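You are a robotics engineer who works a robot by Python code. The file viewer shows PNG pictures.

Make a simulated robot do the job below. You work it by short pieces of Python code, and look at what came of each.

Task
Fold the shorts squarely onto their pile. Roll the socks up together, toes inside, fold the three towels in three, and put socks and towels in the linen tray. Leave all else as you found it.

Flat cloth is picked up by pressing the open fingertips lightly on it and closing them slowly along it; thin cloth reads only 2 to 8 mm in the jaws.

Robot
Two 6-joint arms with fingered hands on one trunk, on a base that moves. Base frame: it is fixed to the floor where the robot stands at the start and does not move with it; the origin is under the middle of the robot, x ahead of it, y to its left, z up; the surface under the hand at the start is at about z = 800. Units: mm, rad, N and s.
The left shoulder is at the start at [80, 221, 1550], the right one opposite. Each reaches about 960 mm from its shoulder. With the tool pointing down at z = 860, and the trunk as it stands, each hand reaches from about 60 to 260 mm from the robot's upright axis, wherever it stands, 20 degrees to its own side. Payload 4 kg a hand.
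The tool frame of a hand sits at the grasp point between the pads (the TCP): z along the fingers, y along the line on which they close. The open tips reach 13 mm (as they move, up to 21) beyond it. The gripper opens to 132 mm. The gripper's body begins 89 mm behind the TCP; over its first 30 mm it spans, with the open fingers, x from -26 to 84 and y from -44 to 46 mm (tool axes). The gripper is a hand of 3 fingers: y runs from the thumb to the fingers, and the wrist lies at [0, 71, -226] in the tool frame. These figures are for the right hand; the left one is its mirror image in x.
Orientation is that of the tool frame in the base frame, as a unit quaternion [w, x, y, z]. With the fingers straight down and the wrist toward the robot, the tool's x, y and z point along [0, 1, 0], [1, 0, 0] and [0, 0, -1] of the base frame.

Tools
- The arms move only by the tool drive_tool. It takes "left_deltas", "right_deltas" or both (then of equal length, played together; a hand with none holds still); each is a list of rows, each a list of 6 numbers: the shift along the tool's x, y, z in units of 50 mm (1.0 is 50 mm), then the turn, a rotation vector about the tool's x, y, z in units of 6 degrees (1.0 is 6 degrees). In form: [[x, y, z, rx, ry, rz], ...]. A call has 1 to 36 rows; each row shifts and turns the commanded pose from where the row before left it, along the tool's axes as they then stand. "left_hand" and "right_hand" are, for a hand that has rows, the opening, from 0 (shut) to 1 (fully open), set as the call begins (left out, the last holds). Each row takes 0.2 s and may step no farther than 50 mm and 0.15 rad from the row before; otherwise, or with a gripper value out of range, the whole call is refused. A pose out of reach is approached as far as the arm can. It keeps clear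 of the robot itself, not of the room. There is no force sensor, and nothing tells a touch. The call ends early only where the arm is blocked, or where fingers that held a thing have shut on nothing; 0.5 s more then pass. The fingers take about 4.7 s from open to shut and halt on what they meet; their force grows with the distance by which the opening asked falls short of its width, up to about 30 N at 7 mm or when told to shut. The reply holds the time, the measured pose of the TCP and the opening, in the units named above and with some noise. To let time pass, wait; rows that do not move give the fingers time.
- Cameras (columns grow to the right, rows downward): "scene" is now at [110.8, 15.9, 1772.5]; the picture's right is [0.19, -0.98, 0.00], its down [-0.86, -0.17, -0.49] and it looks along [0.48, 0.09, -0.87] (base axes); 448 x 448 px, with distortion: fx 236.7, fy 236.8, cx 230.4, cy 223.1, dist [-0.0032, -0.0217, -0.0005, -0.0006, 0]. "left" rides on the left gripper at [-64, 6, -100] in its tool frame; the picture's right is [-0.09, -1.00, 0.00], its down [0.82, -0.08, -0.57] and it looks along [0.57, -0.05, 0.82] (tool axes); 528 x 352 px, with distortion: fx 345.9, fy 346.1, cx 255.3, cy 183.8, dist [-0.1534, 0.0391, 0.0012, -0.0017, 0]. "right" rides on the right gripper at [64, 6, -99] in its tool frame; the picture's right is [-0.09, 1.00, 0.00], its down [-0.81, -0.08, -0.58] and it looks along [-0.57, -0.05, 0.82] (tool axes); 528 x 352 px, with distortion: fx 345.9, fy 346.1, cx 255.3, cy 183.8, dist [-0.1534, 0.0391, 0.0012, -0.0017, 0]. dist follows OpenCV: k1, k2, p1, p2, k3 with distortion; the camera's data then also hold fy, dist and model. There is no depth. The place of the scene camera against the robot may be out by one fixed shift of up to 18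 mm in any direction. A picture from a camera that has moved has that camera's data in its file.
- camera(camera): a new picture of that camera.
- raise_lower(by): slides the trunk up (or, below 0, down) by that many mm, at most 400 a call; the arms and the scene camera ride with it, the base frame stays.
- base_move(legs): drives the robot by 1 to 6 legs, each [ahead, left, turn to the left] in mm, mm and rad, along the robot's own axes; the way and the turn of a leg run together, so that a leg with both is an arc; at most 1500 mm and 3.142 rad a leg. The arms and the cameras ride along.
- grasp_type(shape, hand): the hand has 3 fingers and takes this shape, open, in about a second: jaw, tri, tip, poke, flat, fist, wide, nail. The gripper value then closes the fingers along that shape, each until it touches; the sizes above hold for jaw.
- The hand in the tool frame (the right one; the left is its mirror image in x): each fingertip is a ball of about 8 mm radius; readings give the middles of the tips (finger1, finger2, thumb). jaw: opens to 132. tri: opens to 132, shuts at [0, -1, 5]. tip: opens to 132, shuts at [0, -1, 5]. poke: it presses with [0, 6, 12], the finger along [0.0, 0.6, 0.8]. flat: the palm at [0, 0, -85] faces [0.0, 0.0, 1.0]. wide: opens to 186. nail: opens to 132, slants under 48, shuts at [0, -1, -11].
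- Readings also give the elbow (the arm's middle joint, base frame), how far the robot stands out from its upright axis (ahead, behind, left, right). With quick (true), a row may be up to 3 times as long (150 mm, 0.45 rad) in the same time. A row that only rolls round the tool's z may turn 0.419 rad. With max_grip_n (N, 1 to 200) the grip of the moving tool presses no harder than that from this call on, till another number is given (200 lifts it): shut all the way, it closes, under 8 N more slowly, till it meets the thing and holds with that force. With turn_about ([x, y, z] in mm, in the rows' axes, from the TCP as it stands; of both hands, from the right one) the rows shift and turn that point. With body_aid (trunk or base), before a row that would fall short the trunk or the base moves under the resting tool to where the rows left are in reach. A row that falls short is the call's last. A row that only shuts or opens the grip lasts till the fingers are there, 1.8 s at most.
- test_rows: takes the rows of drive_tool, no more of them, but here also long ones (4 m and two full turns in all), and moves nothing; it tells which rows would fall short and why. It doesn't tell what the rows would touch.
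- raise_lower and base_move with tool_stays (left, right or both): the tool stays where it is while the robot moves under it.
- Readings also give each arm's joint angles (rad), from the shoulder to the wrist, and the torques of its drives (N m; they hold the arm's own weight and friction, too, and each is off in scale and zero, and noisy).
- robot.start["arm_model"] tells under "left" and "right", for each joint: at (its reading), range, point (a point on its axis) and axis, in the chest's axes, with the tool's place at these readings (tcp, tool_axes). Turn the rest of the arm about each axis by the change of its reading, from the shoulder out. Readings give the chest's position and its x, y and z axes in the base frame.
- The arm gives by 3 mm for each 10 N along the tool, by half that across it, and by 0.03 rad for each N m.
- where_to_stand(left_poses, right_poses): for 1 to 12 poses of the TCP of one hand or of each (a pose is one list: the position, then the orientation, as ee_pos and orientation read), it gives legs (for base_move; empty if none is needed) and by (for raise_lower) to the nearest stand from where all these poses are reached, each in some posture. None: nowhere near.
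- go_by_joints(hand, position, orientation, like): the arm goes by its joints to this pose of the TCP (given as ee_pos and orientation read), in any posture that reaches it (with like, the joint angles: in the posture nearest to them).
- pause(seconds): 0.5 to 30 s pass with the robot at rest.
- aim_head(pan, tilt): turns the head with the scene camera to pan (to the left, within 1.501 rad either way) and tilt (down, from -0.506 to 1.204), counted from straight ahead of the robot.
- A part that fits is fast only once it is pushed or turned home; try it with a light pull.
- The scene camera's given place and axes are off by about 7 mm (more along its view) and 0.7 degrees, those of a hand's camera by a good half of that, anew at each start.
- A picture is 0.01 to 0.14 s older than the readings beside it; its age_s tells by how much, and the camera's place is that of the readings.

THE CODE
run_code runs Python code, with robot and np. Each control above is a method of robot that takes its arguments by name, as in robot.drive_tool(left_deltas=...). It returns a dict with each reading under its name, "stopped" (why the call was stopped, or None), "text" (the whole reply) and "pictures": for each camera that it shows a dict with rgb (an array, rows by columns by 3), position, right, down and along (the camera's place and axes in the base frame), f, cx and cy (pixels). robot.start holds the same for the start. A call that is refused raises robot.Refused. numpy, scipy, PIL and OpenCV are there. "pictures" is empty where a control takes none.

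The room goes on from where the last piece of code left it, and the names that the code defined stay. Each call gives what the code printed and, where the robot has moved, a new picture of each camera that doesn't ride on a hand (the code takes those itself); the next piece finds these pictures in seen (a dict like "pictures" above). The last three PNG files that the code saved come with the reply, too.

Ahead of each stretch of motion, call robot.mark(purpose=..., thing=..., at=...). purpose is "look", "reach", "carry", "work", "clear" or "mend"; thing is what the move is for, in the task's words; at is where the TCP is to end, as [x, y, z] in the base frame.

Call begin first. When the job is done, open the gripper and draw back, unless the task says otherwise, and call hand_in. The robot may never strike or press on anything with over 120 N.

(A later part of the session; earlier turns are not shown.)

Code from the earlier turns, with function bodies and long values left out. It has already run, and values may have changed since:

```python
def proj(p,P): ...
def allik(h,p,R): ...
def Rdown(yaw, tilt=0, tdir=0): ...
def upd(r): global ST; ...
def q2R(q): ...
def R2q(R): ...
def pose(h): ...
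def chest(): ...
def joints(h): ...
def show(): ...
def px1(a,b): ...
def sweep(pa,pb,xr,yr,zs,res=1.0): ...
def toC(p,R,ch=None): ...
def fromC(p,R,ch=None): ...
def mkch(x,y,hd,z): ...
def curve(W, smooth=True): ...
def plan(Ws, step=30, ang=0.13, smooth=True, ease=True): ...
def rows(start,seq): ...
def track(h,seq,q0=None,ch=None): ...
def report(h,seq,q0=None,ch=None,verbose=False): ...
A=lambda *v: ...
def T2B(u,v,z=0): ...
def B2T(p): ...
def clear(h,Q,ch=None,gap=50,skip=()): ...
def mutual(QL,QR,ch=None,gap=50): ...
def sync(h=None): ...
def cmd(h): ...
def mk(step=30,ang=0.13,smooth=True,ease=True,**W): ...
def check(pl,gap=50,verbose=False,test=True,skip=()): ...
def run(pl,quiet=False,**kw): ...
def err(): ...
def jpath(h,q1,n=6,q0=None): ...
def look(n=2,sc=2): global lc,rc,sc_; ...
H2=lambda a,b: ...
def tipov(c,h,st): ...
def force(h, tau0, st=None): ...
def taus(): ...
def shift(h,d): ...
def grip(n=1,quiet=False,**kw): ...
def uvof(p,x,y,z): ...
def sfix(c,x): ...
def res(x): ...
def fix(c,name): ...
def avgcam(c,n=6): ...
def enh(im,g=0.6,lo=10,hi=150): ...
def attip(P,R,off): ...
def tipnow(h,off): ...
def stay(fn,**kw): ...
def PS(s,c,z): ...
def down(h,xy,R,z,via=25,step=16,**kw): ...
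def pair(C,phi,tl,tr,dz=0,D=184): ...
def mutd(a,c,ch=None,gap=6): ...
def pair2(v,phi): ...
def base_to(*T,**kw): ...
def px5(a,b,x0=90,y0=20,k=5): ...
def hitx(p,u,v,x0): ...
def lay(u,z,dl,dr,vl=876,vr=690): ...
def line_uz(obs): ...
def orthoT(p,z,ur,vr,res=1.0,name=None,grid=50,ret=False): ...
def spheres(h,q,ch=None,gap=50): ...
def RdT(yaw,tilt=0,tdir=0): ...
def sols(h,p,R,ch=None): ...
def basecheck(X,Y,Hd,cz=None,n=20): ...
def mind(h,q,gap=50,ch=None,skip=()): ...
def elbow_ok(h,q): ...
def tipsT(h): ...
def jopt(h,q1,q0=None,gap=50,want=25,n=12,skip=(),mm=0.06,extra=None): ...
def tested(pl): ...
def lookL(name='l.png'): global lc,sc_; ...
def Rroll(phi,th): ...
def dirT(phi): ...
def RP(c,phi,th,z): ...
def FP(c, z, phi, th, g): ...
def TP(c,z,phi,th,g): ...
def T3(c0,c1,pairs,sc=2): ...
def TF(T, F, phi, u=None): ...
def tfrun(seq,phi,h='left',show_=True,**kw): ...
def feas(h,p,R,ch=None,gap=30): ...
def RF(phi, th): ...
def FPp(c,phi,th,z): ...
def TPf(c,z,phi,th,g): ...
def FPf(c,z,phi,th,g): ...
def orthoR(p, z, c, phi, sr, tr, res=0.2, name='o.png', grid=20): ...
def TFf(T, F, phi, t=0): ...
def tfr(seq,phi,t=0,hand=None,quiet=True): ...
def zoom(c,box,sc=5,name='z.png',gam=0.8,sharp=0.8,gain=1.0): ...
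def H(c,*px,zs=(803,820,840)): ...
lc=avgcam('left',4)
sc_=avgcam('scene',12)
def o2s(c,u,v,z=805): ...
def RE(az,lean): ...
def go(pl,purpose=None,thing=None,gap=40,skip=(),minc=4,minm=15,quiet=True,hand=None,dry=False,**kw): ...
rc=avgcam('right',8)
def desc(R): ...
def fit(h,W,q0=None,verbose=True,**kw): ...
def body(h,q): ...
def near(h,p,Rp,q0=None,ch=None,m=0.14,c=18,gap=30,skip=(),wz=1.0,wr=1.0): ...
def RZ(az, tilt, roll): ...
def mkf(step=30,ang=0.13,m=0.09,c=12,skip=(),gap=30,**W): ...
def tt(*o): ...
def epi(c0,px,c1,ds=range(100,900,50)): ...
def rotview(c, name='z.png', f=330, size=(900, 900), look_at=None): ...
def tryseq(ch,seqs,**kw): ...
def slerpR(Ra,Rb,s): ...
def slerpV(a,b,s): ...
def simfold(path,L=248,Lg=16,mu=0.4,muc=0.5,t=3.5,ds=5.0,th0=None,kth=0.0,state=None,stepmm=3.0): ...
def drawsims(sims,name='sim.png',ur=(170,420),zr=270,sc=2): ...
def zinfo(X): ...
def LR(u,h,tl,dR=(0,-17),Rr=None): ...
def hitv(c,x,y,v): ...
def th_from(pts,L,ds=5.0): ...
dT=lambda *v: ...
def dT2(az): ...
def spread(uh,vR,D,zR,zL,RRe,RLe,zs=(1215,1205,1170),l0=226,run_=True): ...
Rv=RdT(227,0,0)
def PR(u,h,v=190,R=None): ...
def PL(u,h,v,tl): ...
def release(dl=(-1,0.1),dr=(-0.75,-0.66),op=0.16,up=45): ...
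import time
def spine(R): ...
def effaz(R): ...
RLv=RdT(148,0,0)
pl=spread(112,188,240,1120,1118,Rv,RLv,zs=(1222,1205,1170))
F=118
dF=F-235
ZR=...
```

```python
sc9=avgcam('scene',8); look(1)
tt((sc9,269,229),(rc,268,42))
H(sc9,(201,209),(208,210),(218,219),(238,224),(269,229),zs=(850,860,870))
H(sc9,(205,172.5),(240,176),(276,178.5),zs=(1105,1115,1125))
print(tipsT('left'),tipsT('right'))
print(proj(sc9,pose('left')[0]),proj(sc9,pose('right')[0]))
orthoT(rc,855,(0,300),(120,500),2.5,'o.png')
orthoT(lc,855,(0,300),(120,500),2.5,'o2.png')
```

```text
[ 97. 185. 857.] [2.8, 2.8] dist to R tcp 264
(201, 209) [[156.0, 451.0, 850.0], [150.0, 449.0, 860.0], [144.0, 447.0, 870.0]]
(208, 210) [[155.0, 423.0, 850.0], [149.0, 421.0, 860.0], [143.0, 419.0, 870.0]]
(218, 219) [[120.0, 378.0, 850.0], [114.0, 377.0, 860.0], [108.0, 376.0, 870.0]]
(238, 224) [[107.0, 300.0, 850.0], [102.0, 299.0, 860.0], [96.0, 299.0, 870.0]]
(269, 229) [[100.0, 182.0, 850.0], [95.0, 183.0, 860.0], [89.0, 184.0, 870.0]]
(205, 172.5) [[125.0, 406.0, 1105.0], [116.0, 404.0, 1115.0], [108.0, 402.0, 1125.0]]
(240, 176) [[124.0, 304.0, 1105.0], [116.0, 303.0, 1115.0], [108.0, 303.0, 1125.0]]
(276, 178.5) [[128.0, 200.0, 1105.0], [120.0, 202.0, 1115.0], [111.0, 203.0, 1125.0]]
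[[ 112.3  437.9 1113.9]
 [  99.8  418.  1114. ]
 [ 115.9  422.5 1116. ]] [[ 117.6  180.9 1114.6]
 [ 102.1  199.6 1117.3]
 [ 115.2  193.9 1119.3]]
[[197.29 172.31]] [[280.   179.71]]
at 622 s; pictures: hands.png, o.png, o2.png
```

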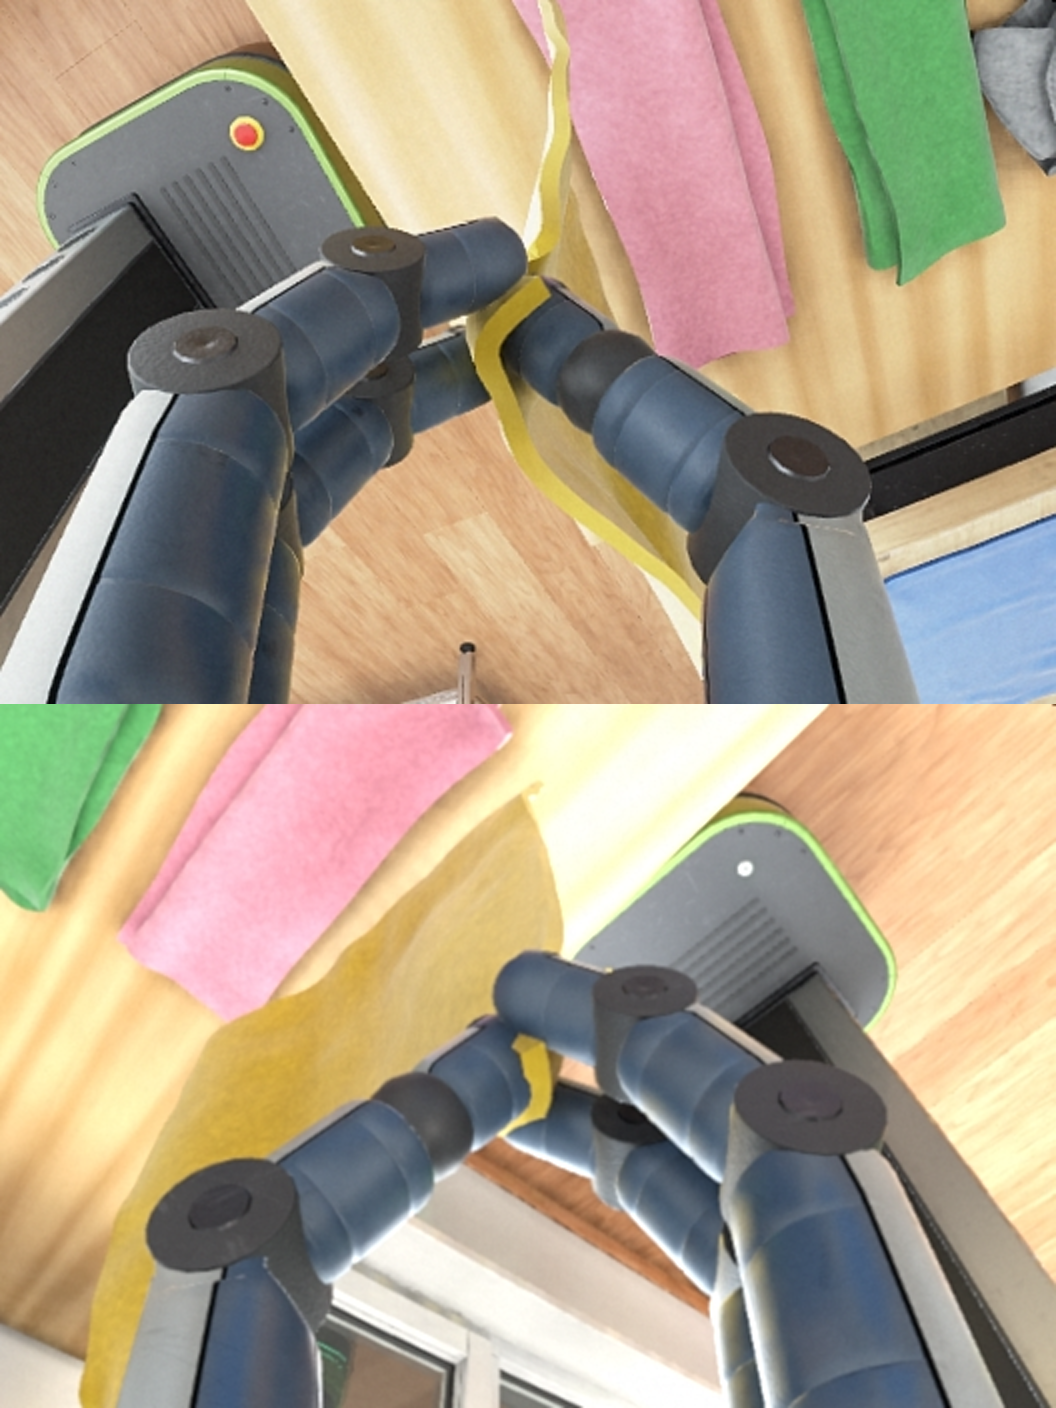

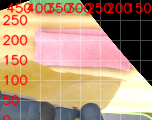

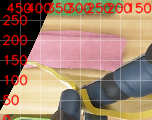

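```python
RLv2=RdT(152,12,60)
WL=fit('left',[(T2B(106,433,1104),RLv2)],m=0.1); WR=fit('right',[(T2B(112,184,1106),Rv)],m=0.1)
pl=mkf(left=WL,right=WR,step=8,ang=0.05)
go(pl,'work','towels',gap=10,hand='left')
time.sleep(2); look(1); zoom(sc_,(150,110,330,280),5,'z.png',1.0)
print(B2T(pose('left')[0]),B2T(pose('right')[0]))
```

```text
left [ 106.  433. 1104.] dev 0 e 0.0 z az 60 tilt 12 | y az 152 el -0 [-0.13  0.29  2.24  0.04 -1.8   2.79]
  right [ 112.  184. 1106.] dev 0 e 0.0 z az 238 tilt 0 | y az 227 el 0 [-0.24  0.45  2.    0.41 -1.84  2.73]
left n6 err 0.000 margin 0.14 clear 111@0; right n6 err 0.000 margin 0.15 clear 253@5
  mutual (137, 'hand6', 'hand6', 5)
[ 104.68  429.31 1104.9 ] [ 111.76  187.31 1107.  ]
at 624 s; pictures: scene, hands.png, z.png
```

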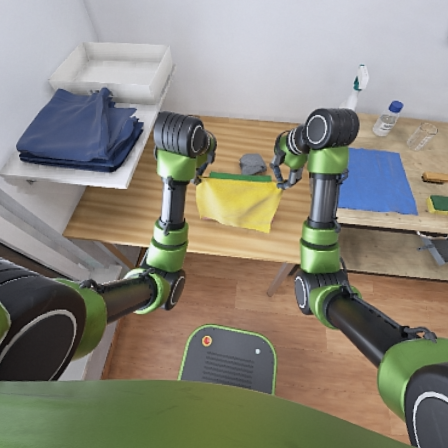

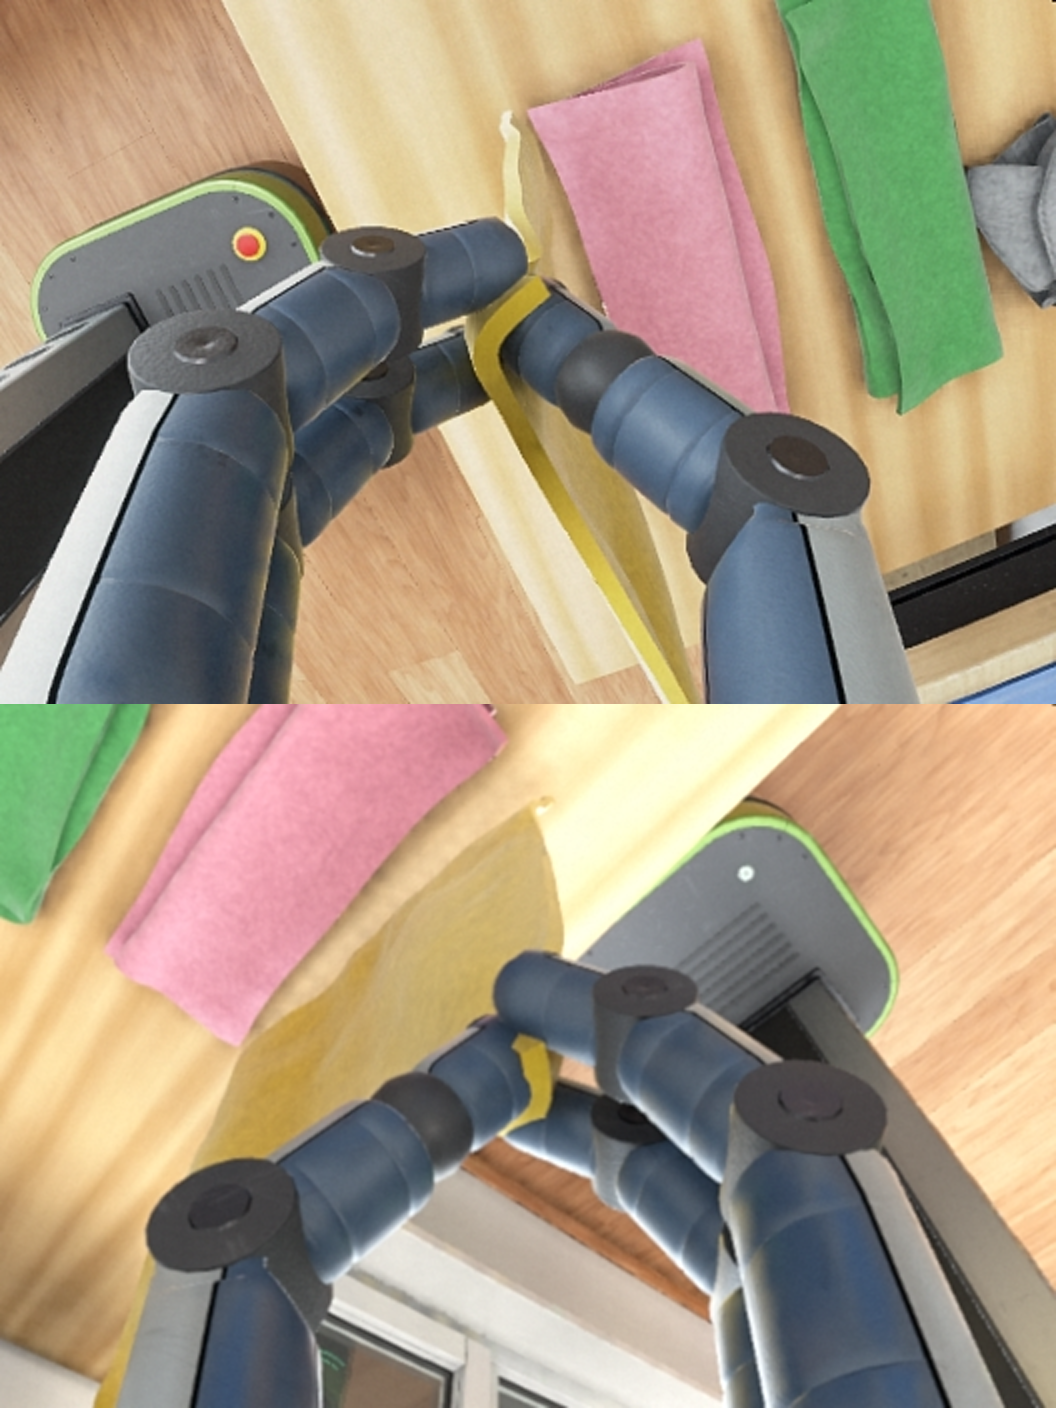

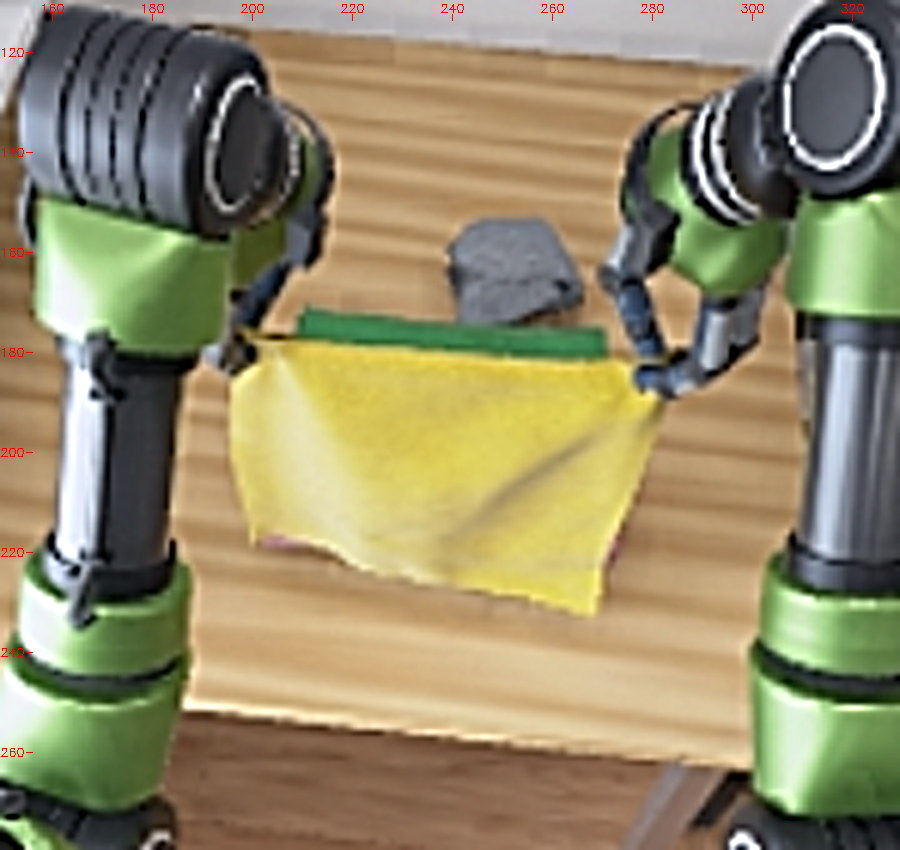

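```python
look(1)
tt((sc_,269,232),(rc,272,49)); tt((sc_,200,218),(lc,254,57))
H(sc_,(200,218),(213,219),(222,223),(238,227),(269,232),zs=(835,845))
H(lc,(254,57),(265,55),(350,21),zs=(815,840))
H(rc,(272,49),(252,20),(120,170),zs=(815,840))
```

```text
[ 90. 184. 848.] [2.8, 2.8] dist to R tcp 260
[120. 448. 843.] [0.8, 0.8] dist to R tcp 371
(200, 218) [[124.0, 450.0, 835.0], [118.0, 448.0, 845.0]]
(213, 219) [[126.0, 399.0, 835.0], [120.0, 398.0, 845.0]]
(222, 223) [[112.0, 362.0, 835.0], [107.0, 361.0, 845.0]]
(238, 227) [[102.0, 299.0, 835.0], [97.0, 298.0, 845.0]]
(269, 232) [[95.0, 179.0, 835.0], [90.0, 181.0, 845.0]]
(254, 57) [[120.0, 446.0, 815.0], [120.0, 447.0, 840.0]]
(265, 55) [[132.0, 443.0, 815.0], [132.0, 445.0, 840.0]]
(350, 21) [[234.0, 442.0, 815.0], [227.0, 444.0, 840.0]]
(272, 49) [[84.0, 191.0, 815.0], [89.0, 187.0, 840.0]]
(252, 20) [[121.0, 182.0, 815.0], [124.0, 179.0, 840.0]]
(120, 170) [[132.0, 441.0, 815.0], [133.0, 422.0, 840.0]]
at 624 s; pictures: hands.png
```

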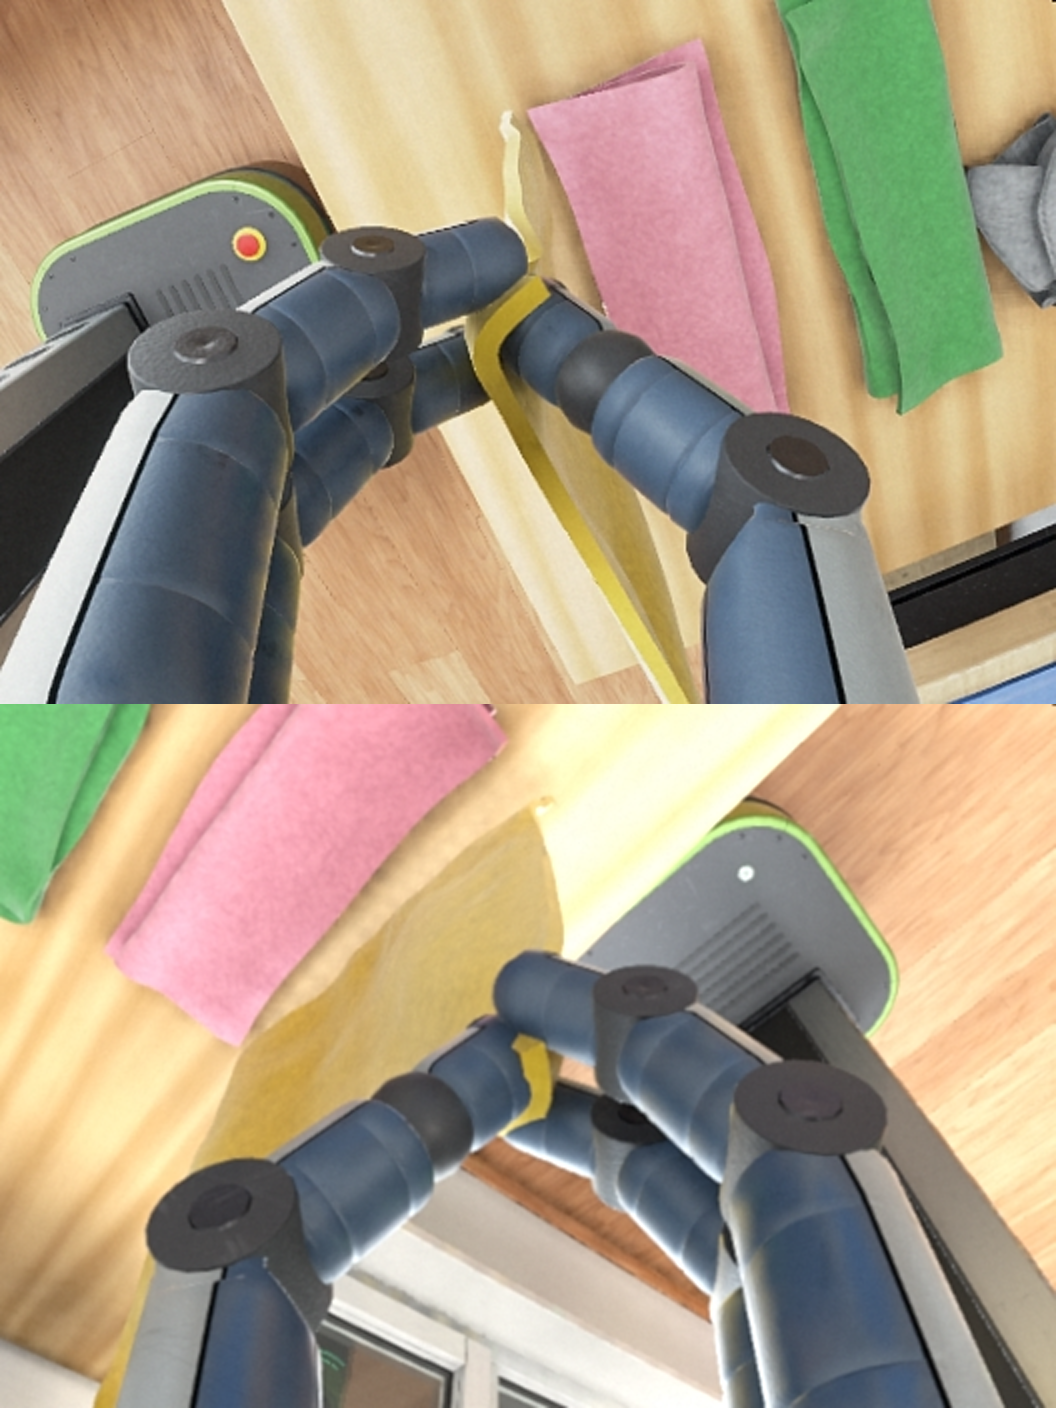

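```python
PLv=lambda u,h,v=433,R=None:(T2B(u,v,801+h),RLv2 if R is None else R)
WR=[PR(132,285,185),PR(131,260,185),PR(92,231,185),PR(42,198,185),PR(-6,165,185)]
WL=[PLv(104,285),PLv(102,260),PLv(74,231),PLv(35,198),PLv(-6,165)]
pl=mkf(left=WL,right=WR,step=14,ang=0.1)
go(pl,'work','towels',gap=10,hand='right')
time.sleep(1); look(1); zoom(sc_,(150,150,330,300),5,'z.png',1.0)
orthoT(rc,805,(-40,260),(130,500),0.4,'o.png')
```

```text
left n17 err 0.000 margin 0.16 clear 103@12; right n17 err 0.000 margin 0.19 clear 174@14
  mutual (136, 'hand6', 'hand6', 16)
at 629 s; pictures: scene, hands.png, z.png, o.png
```

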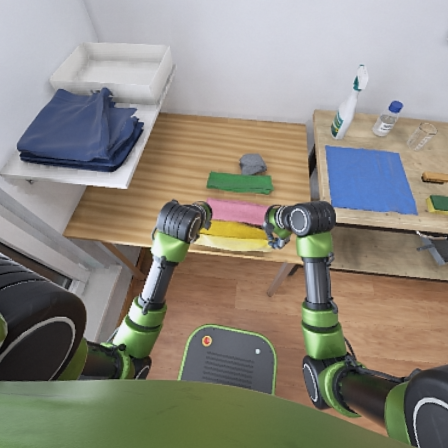

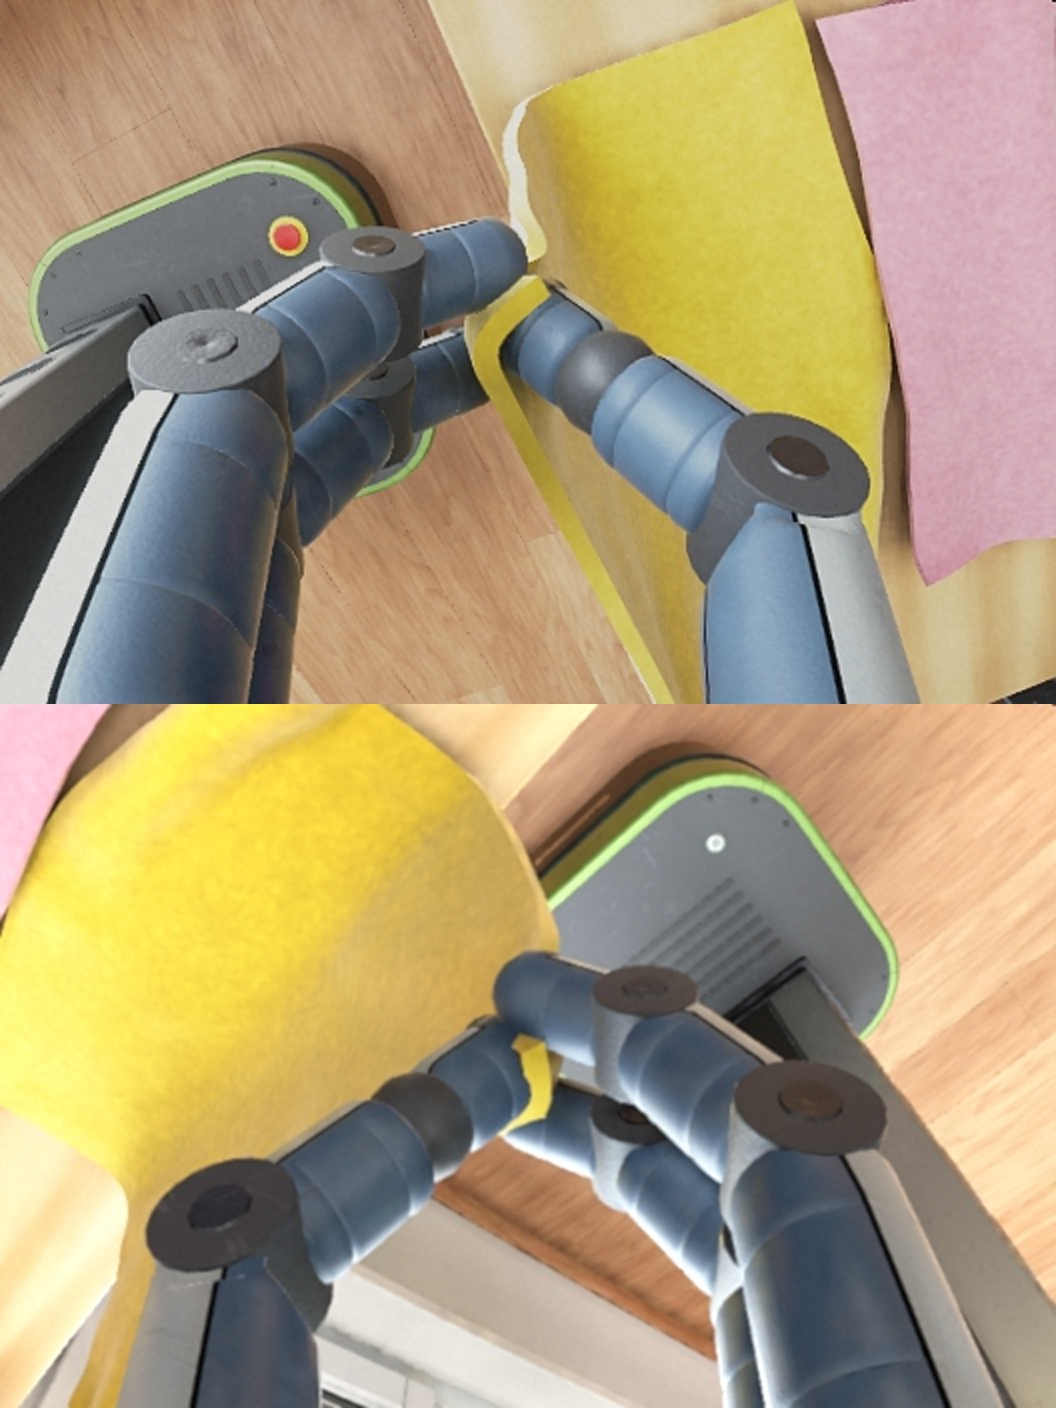

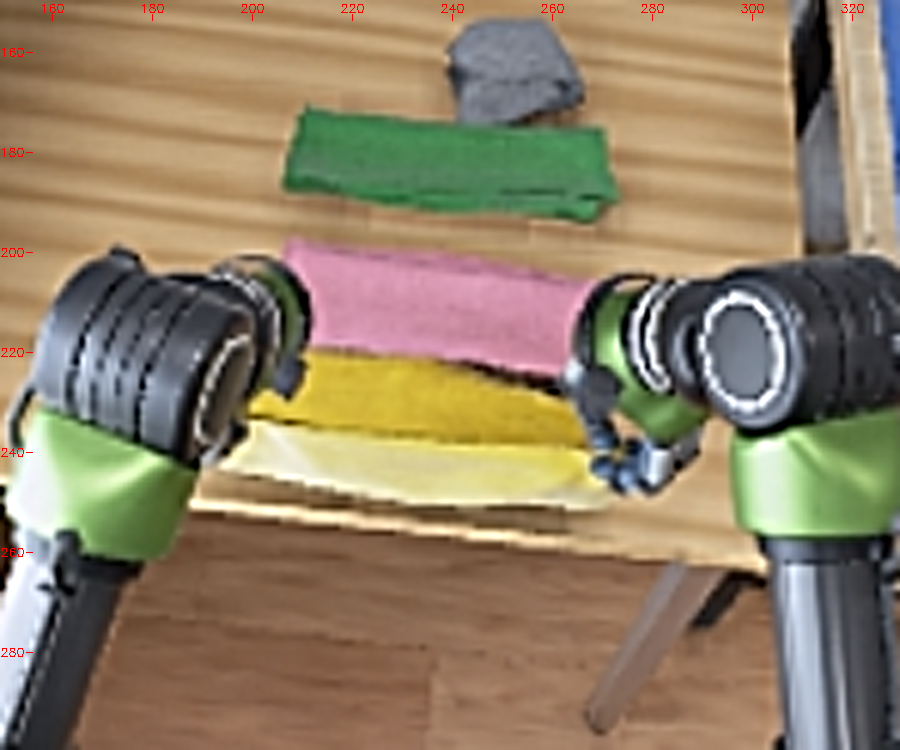

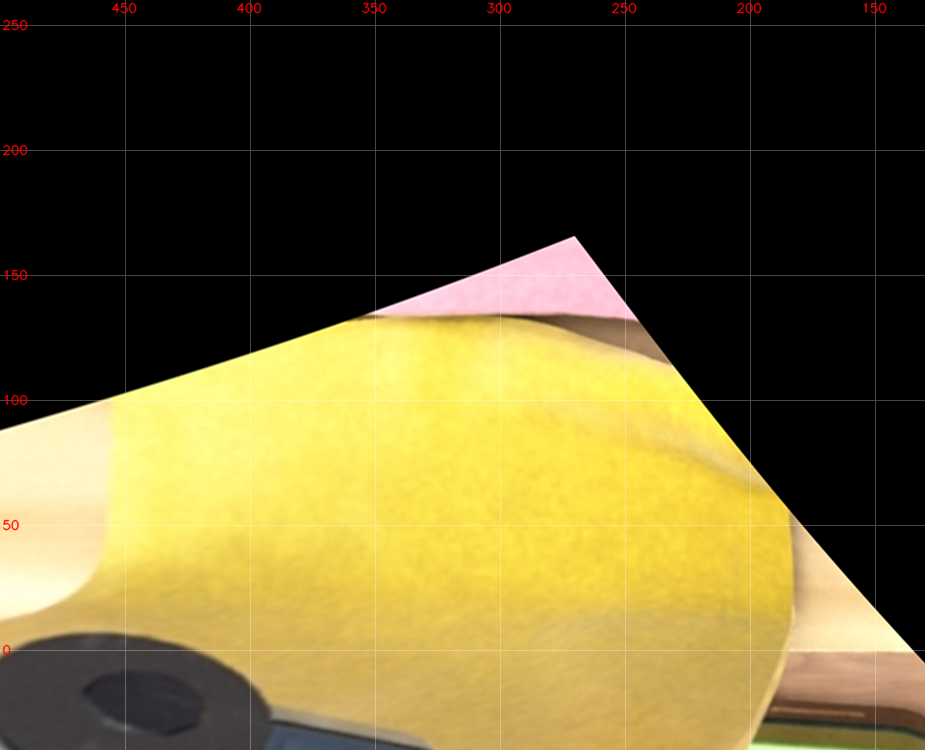

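```python
look(3)
orthoT(lc,808,(-20,200),(130,500),0.4,'o.png')
sc9=avgcam('scene',12)
zoom(sc9,(225,205,295,265),12,'z.png',1.2)
zoom(rc,(0,0,300,200),3.5,'z2.png',2.0)
```

```text
at 629 s; pictures: o.png, z.png, z2.png
```

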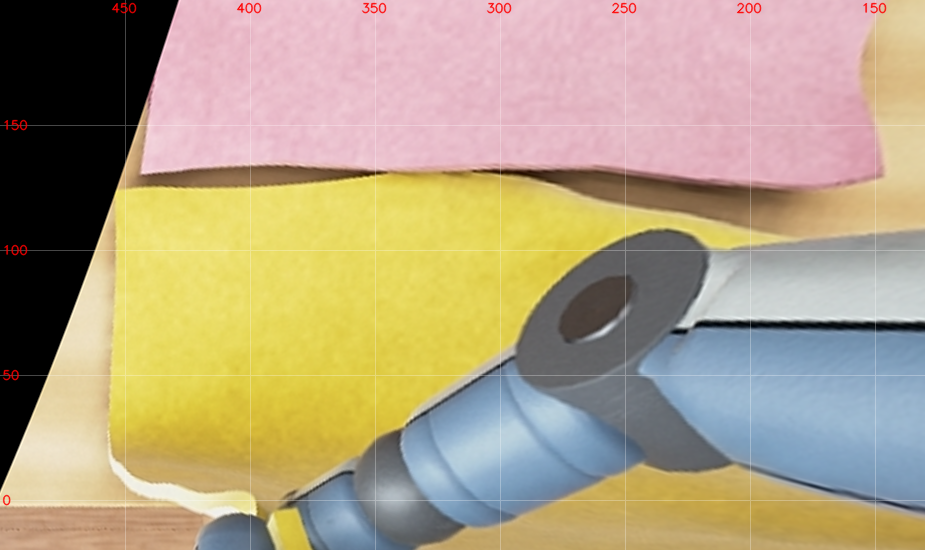

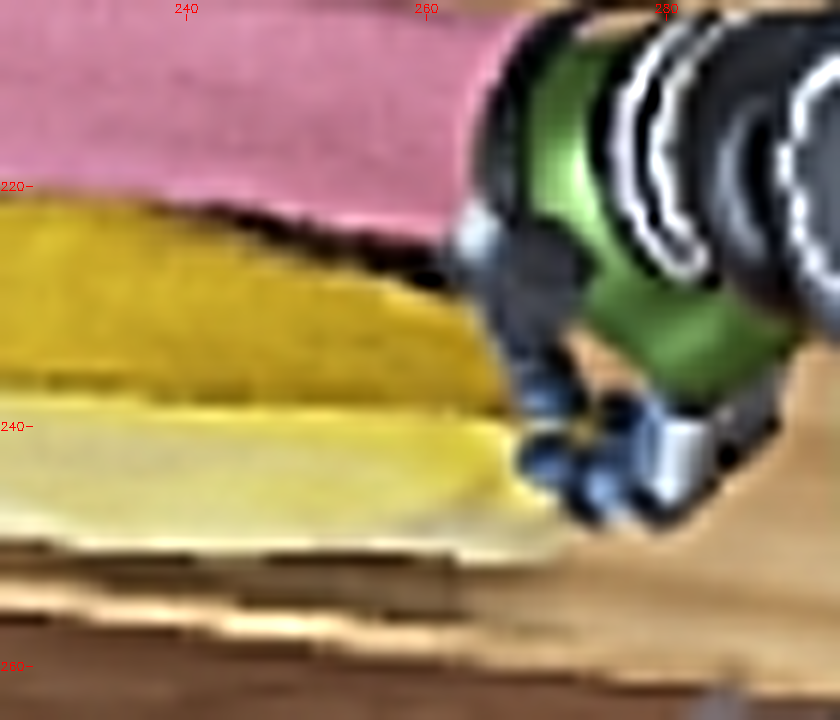

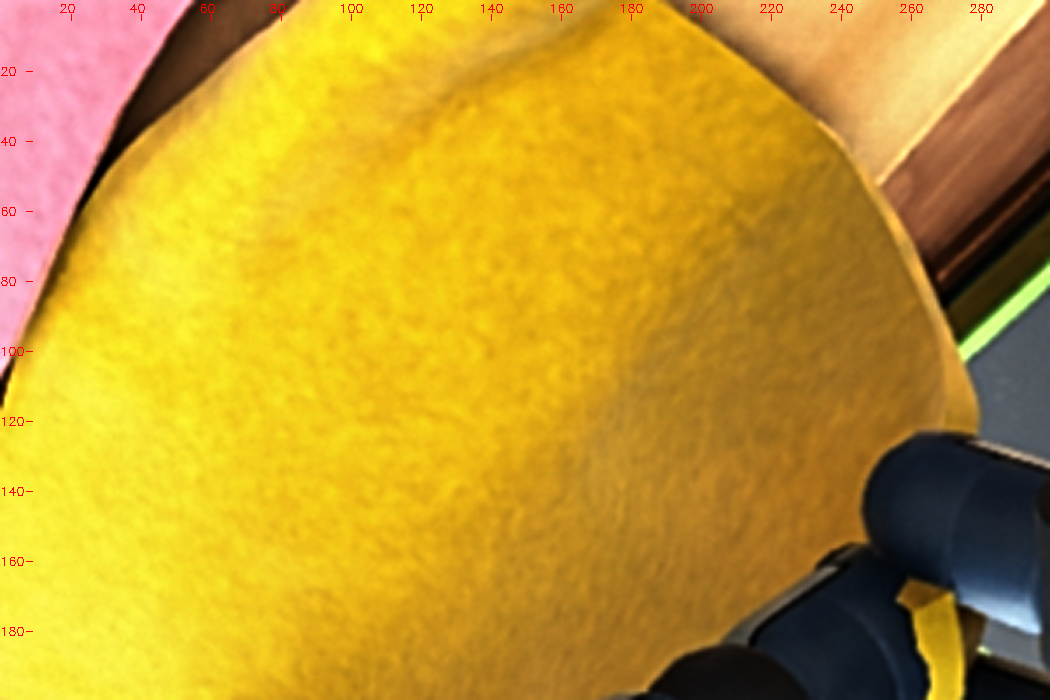

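```python
WR=[PR(42,204,185),PR(105,255,185),PR(150,288,185),PR(182,292,186)]
WL=[PLv(38,204),PLv(92,255),PLv(122,288),PLv(142,292,430)]
pl=mkf(left=WL,right=WR,step=20,ang=0.1)
go(pl,'mend','towels',gap=10,hand='right')
```

```text
left n13 err 0.000 margin 0.17 clear 103@3; right n13 err 0.000 margin 0.26 clear 176@0
  mutual (136, 'hand6', 'hand6', 3)
at 632 s; pictures: scene
```

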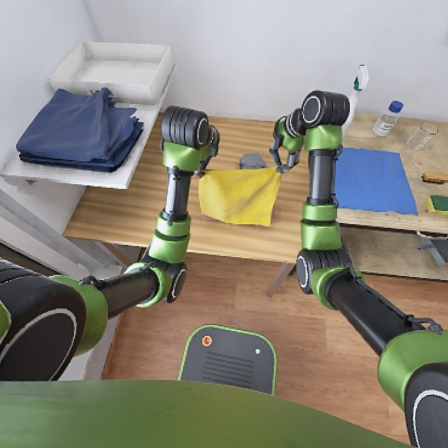

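```python
time.sleep(2.5); look(1); zoom(sc_,(150,110,330,280),5,'z.png',1.0)
```

```text
at 633 s; pictures: hands.png, z.png
```

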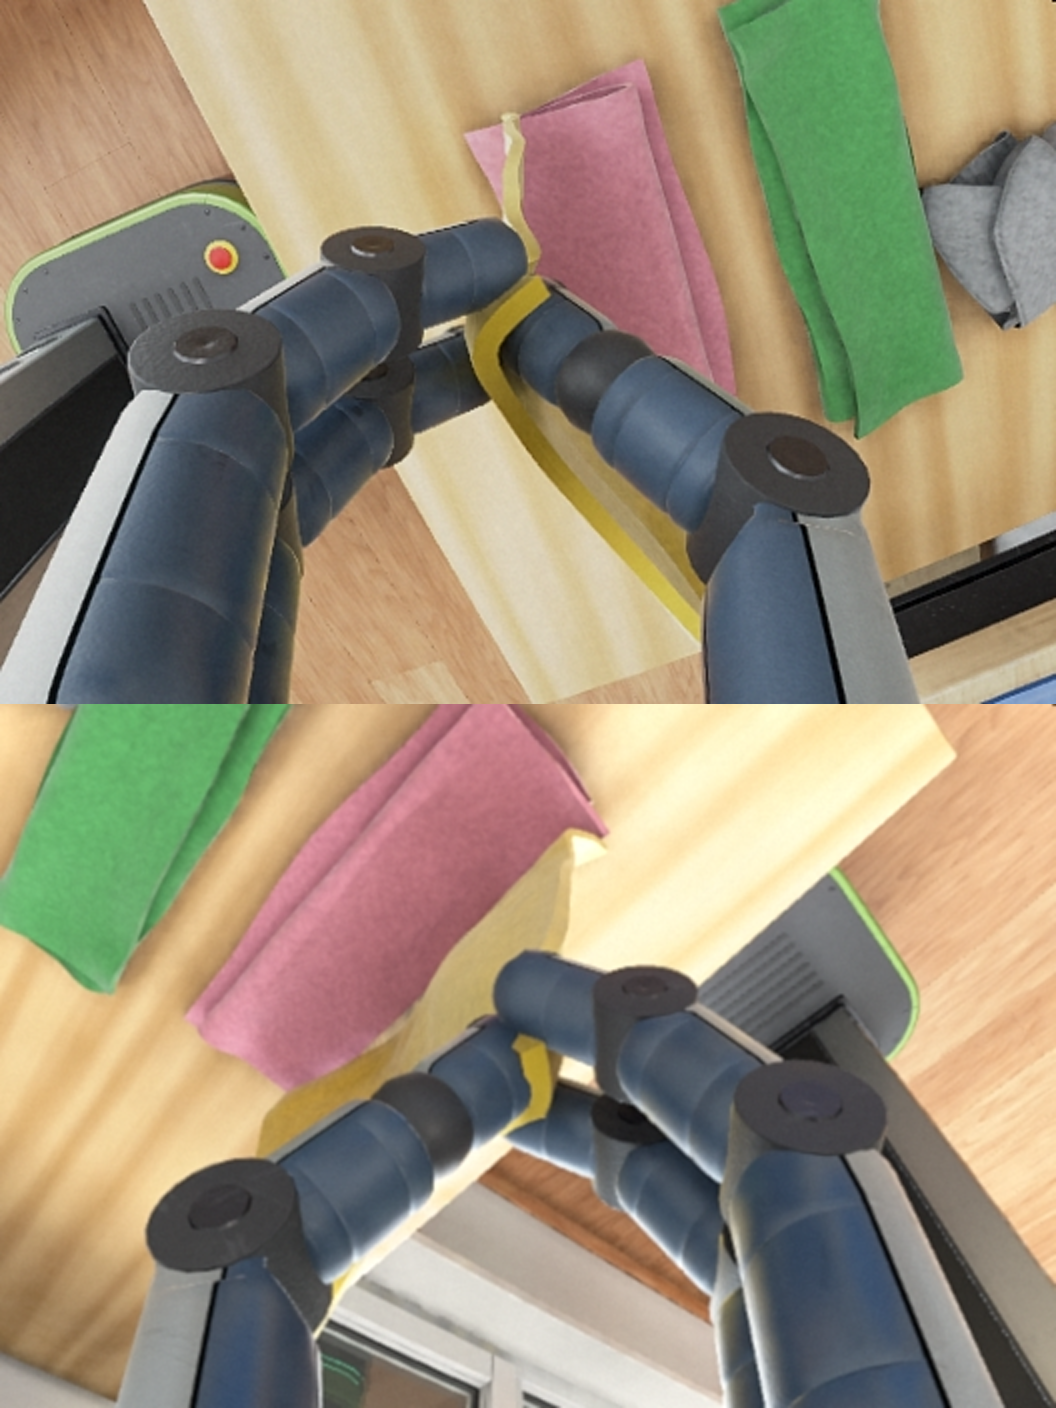

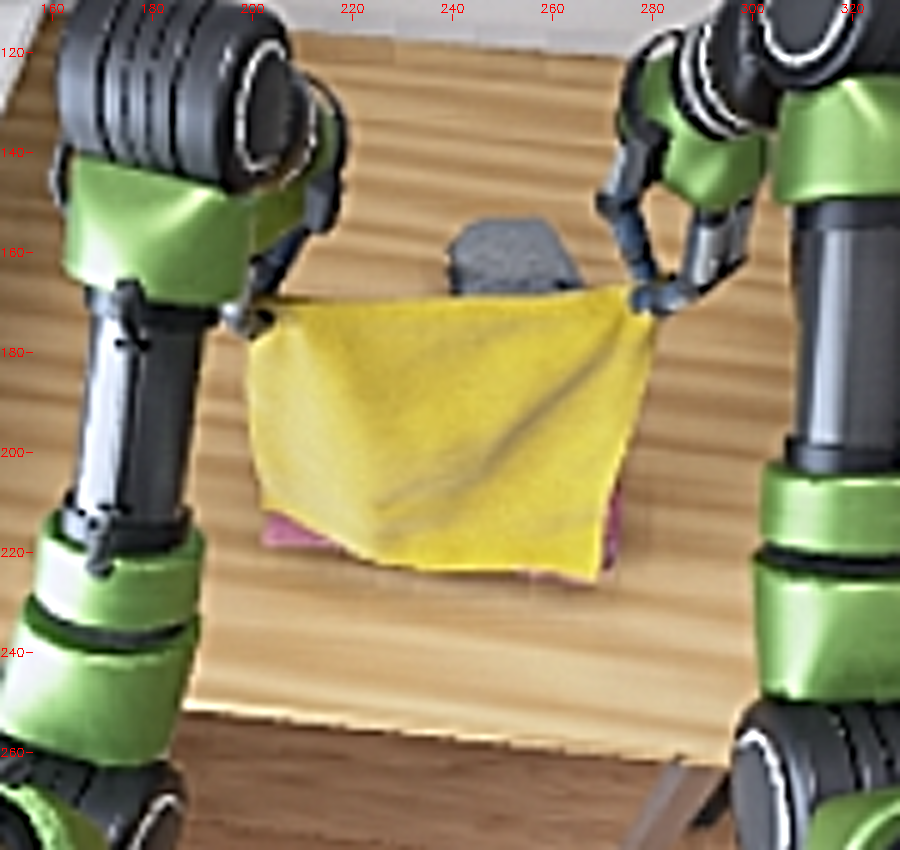

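```python
look(2)
tt((sc_,269,226),(rc,302,72)); tt((sc_,202,211),(lc,255,58))
H(sc_,(225,222),(240,223.5),(255,224),zs=(815,830))
zoom(rc,(150,20,340,200),6,'z.png',1.8)
zoom(lc,(210,30,330,150),8,'z2.png',1.5)
```

```text
[120. 182. 838.] [1.4, 1.4] dist to R tcp 263
[157. 446. 836.] [2.2, 2.2] dist to R tcp 365
(225, 222) [[129.0, 353.0, 815.0], [121.0, 351.0, 830.0]]
(240, 223.5) [[130.0, 293.0, 815.0], [121.0, 293.0, 830.0]]
(255, 224) [[135.0, 234.0, 815.0], [126.0, 234.0, 830.0]]
at 633 s; pictures: hands.png, z.png, z2.png
```

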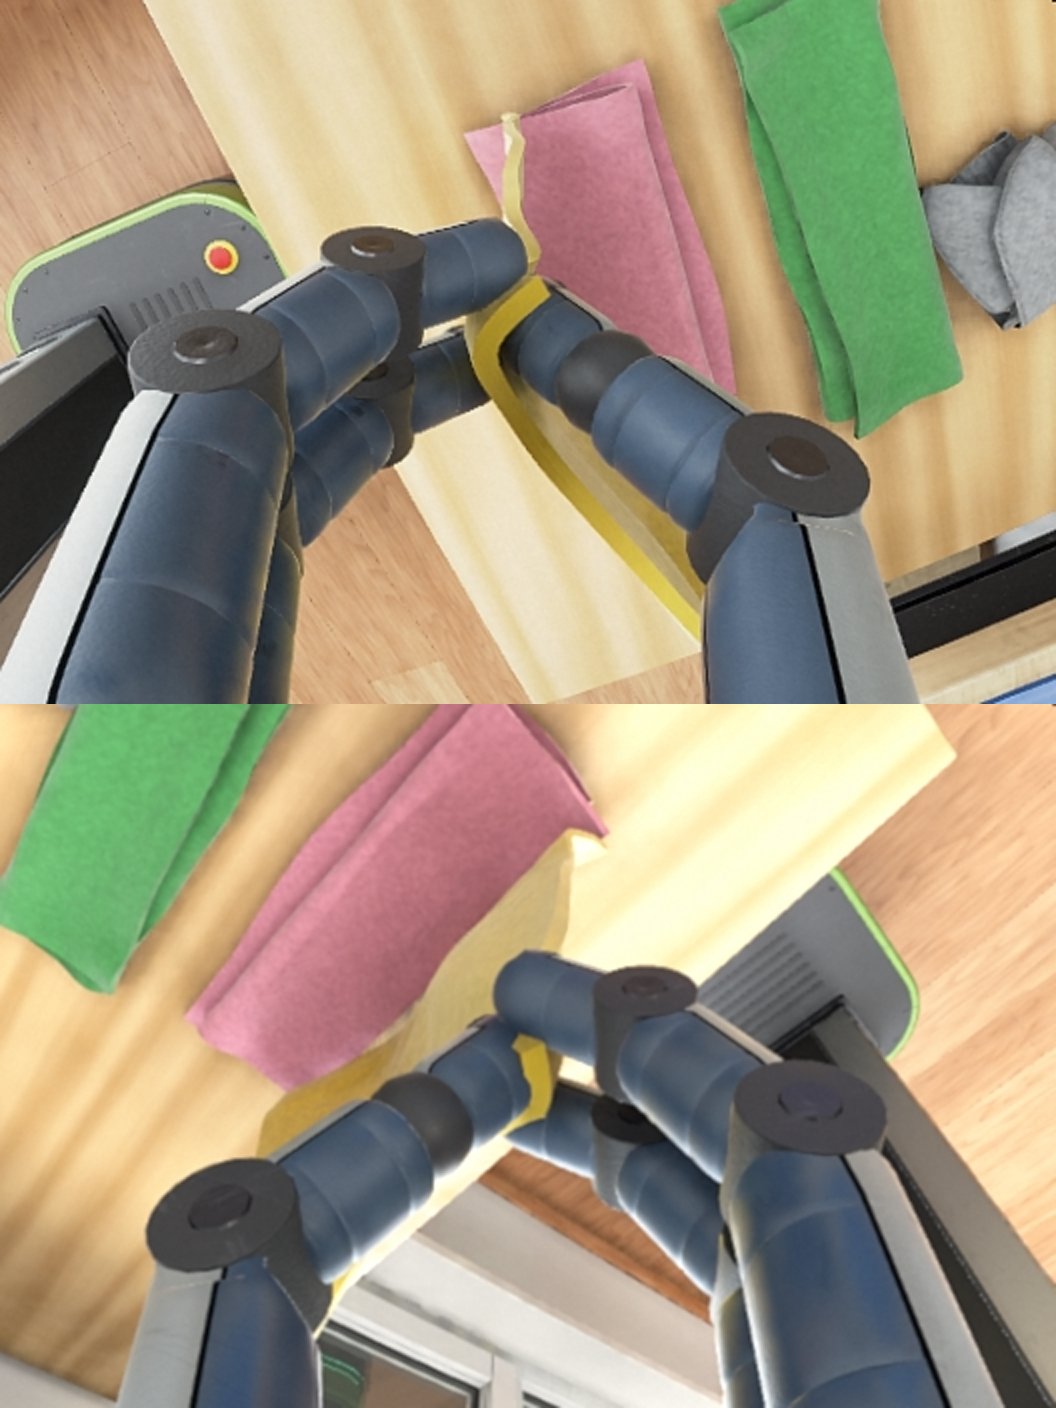

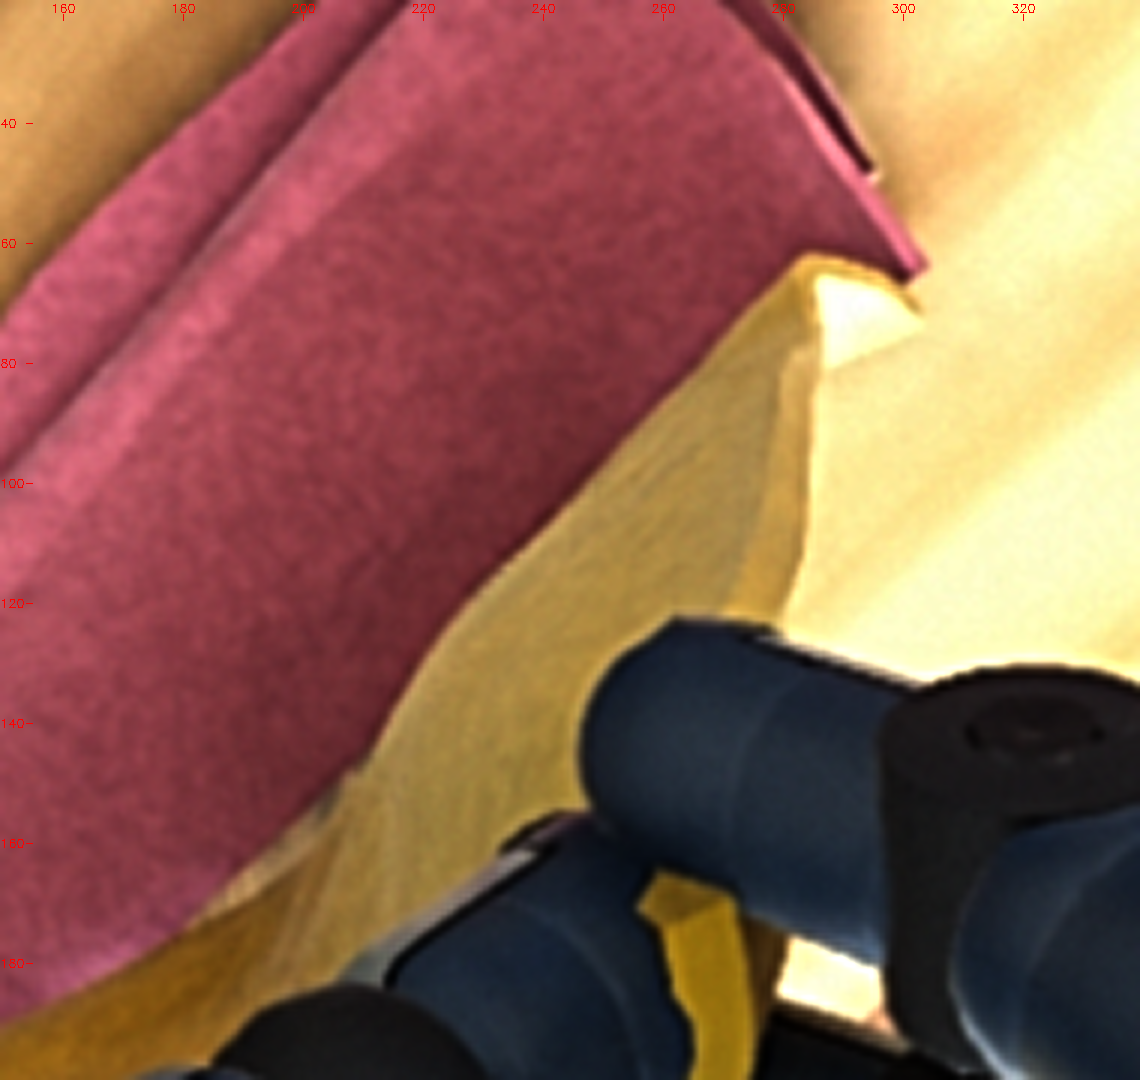

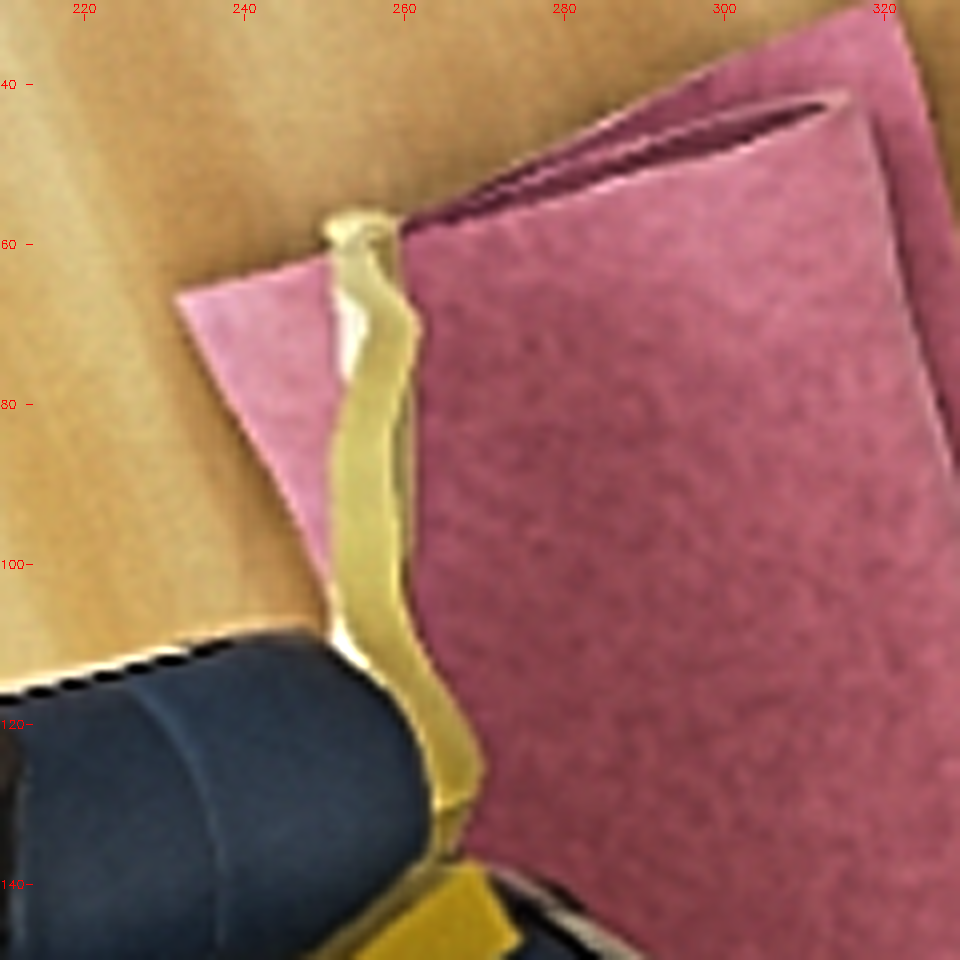

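```python
WR=[PR(178,312,186),PR(218,312,185)]
WL=[PLv(146,312,431),PLv(190,312,431)]
pl=mkf(left=WL,right=WR,step=10,ang=0.1)
go(pl,'mend','towels',gap=10,hand='right')
```

```text
left n8 err 0.000 margin 0.22 clear 124@7; right n8 err 0.000 margin 0.25 clear 247@0
  mutual (137, 'hand6', 'hand6', 7)
at 635 s; pictures: scene
```

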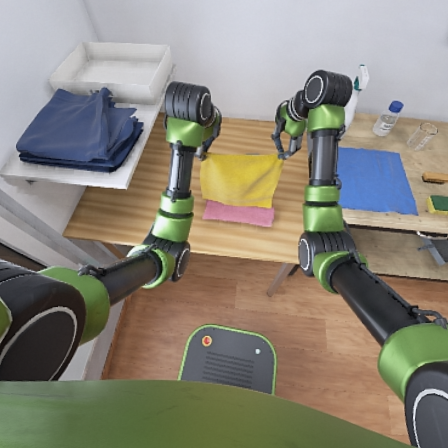

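```python
time.sleep(2.5); look(1); zoom(sc_,(150,110,330,280),5,'z.png',1.0)
```

```text
at 636 s; pictures: hands.png, z.png
```

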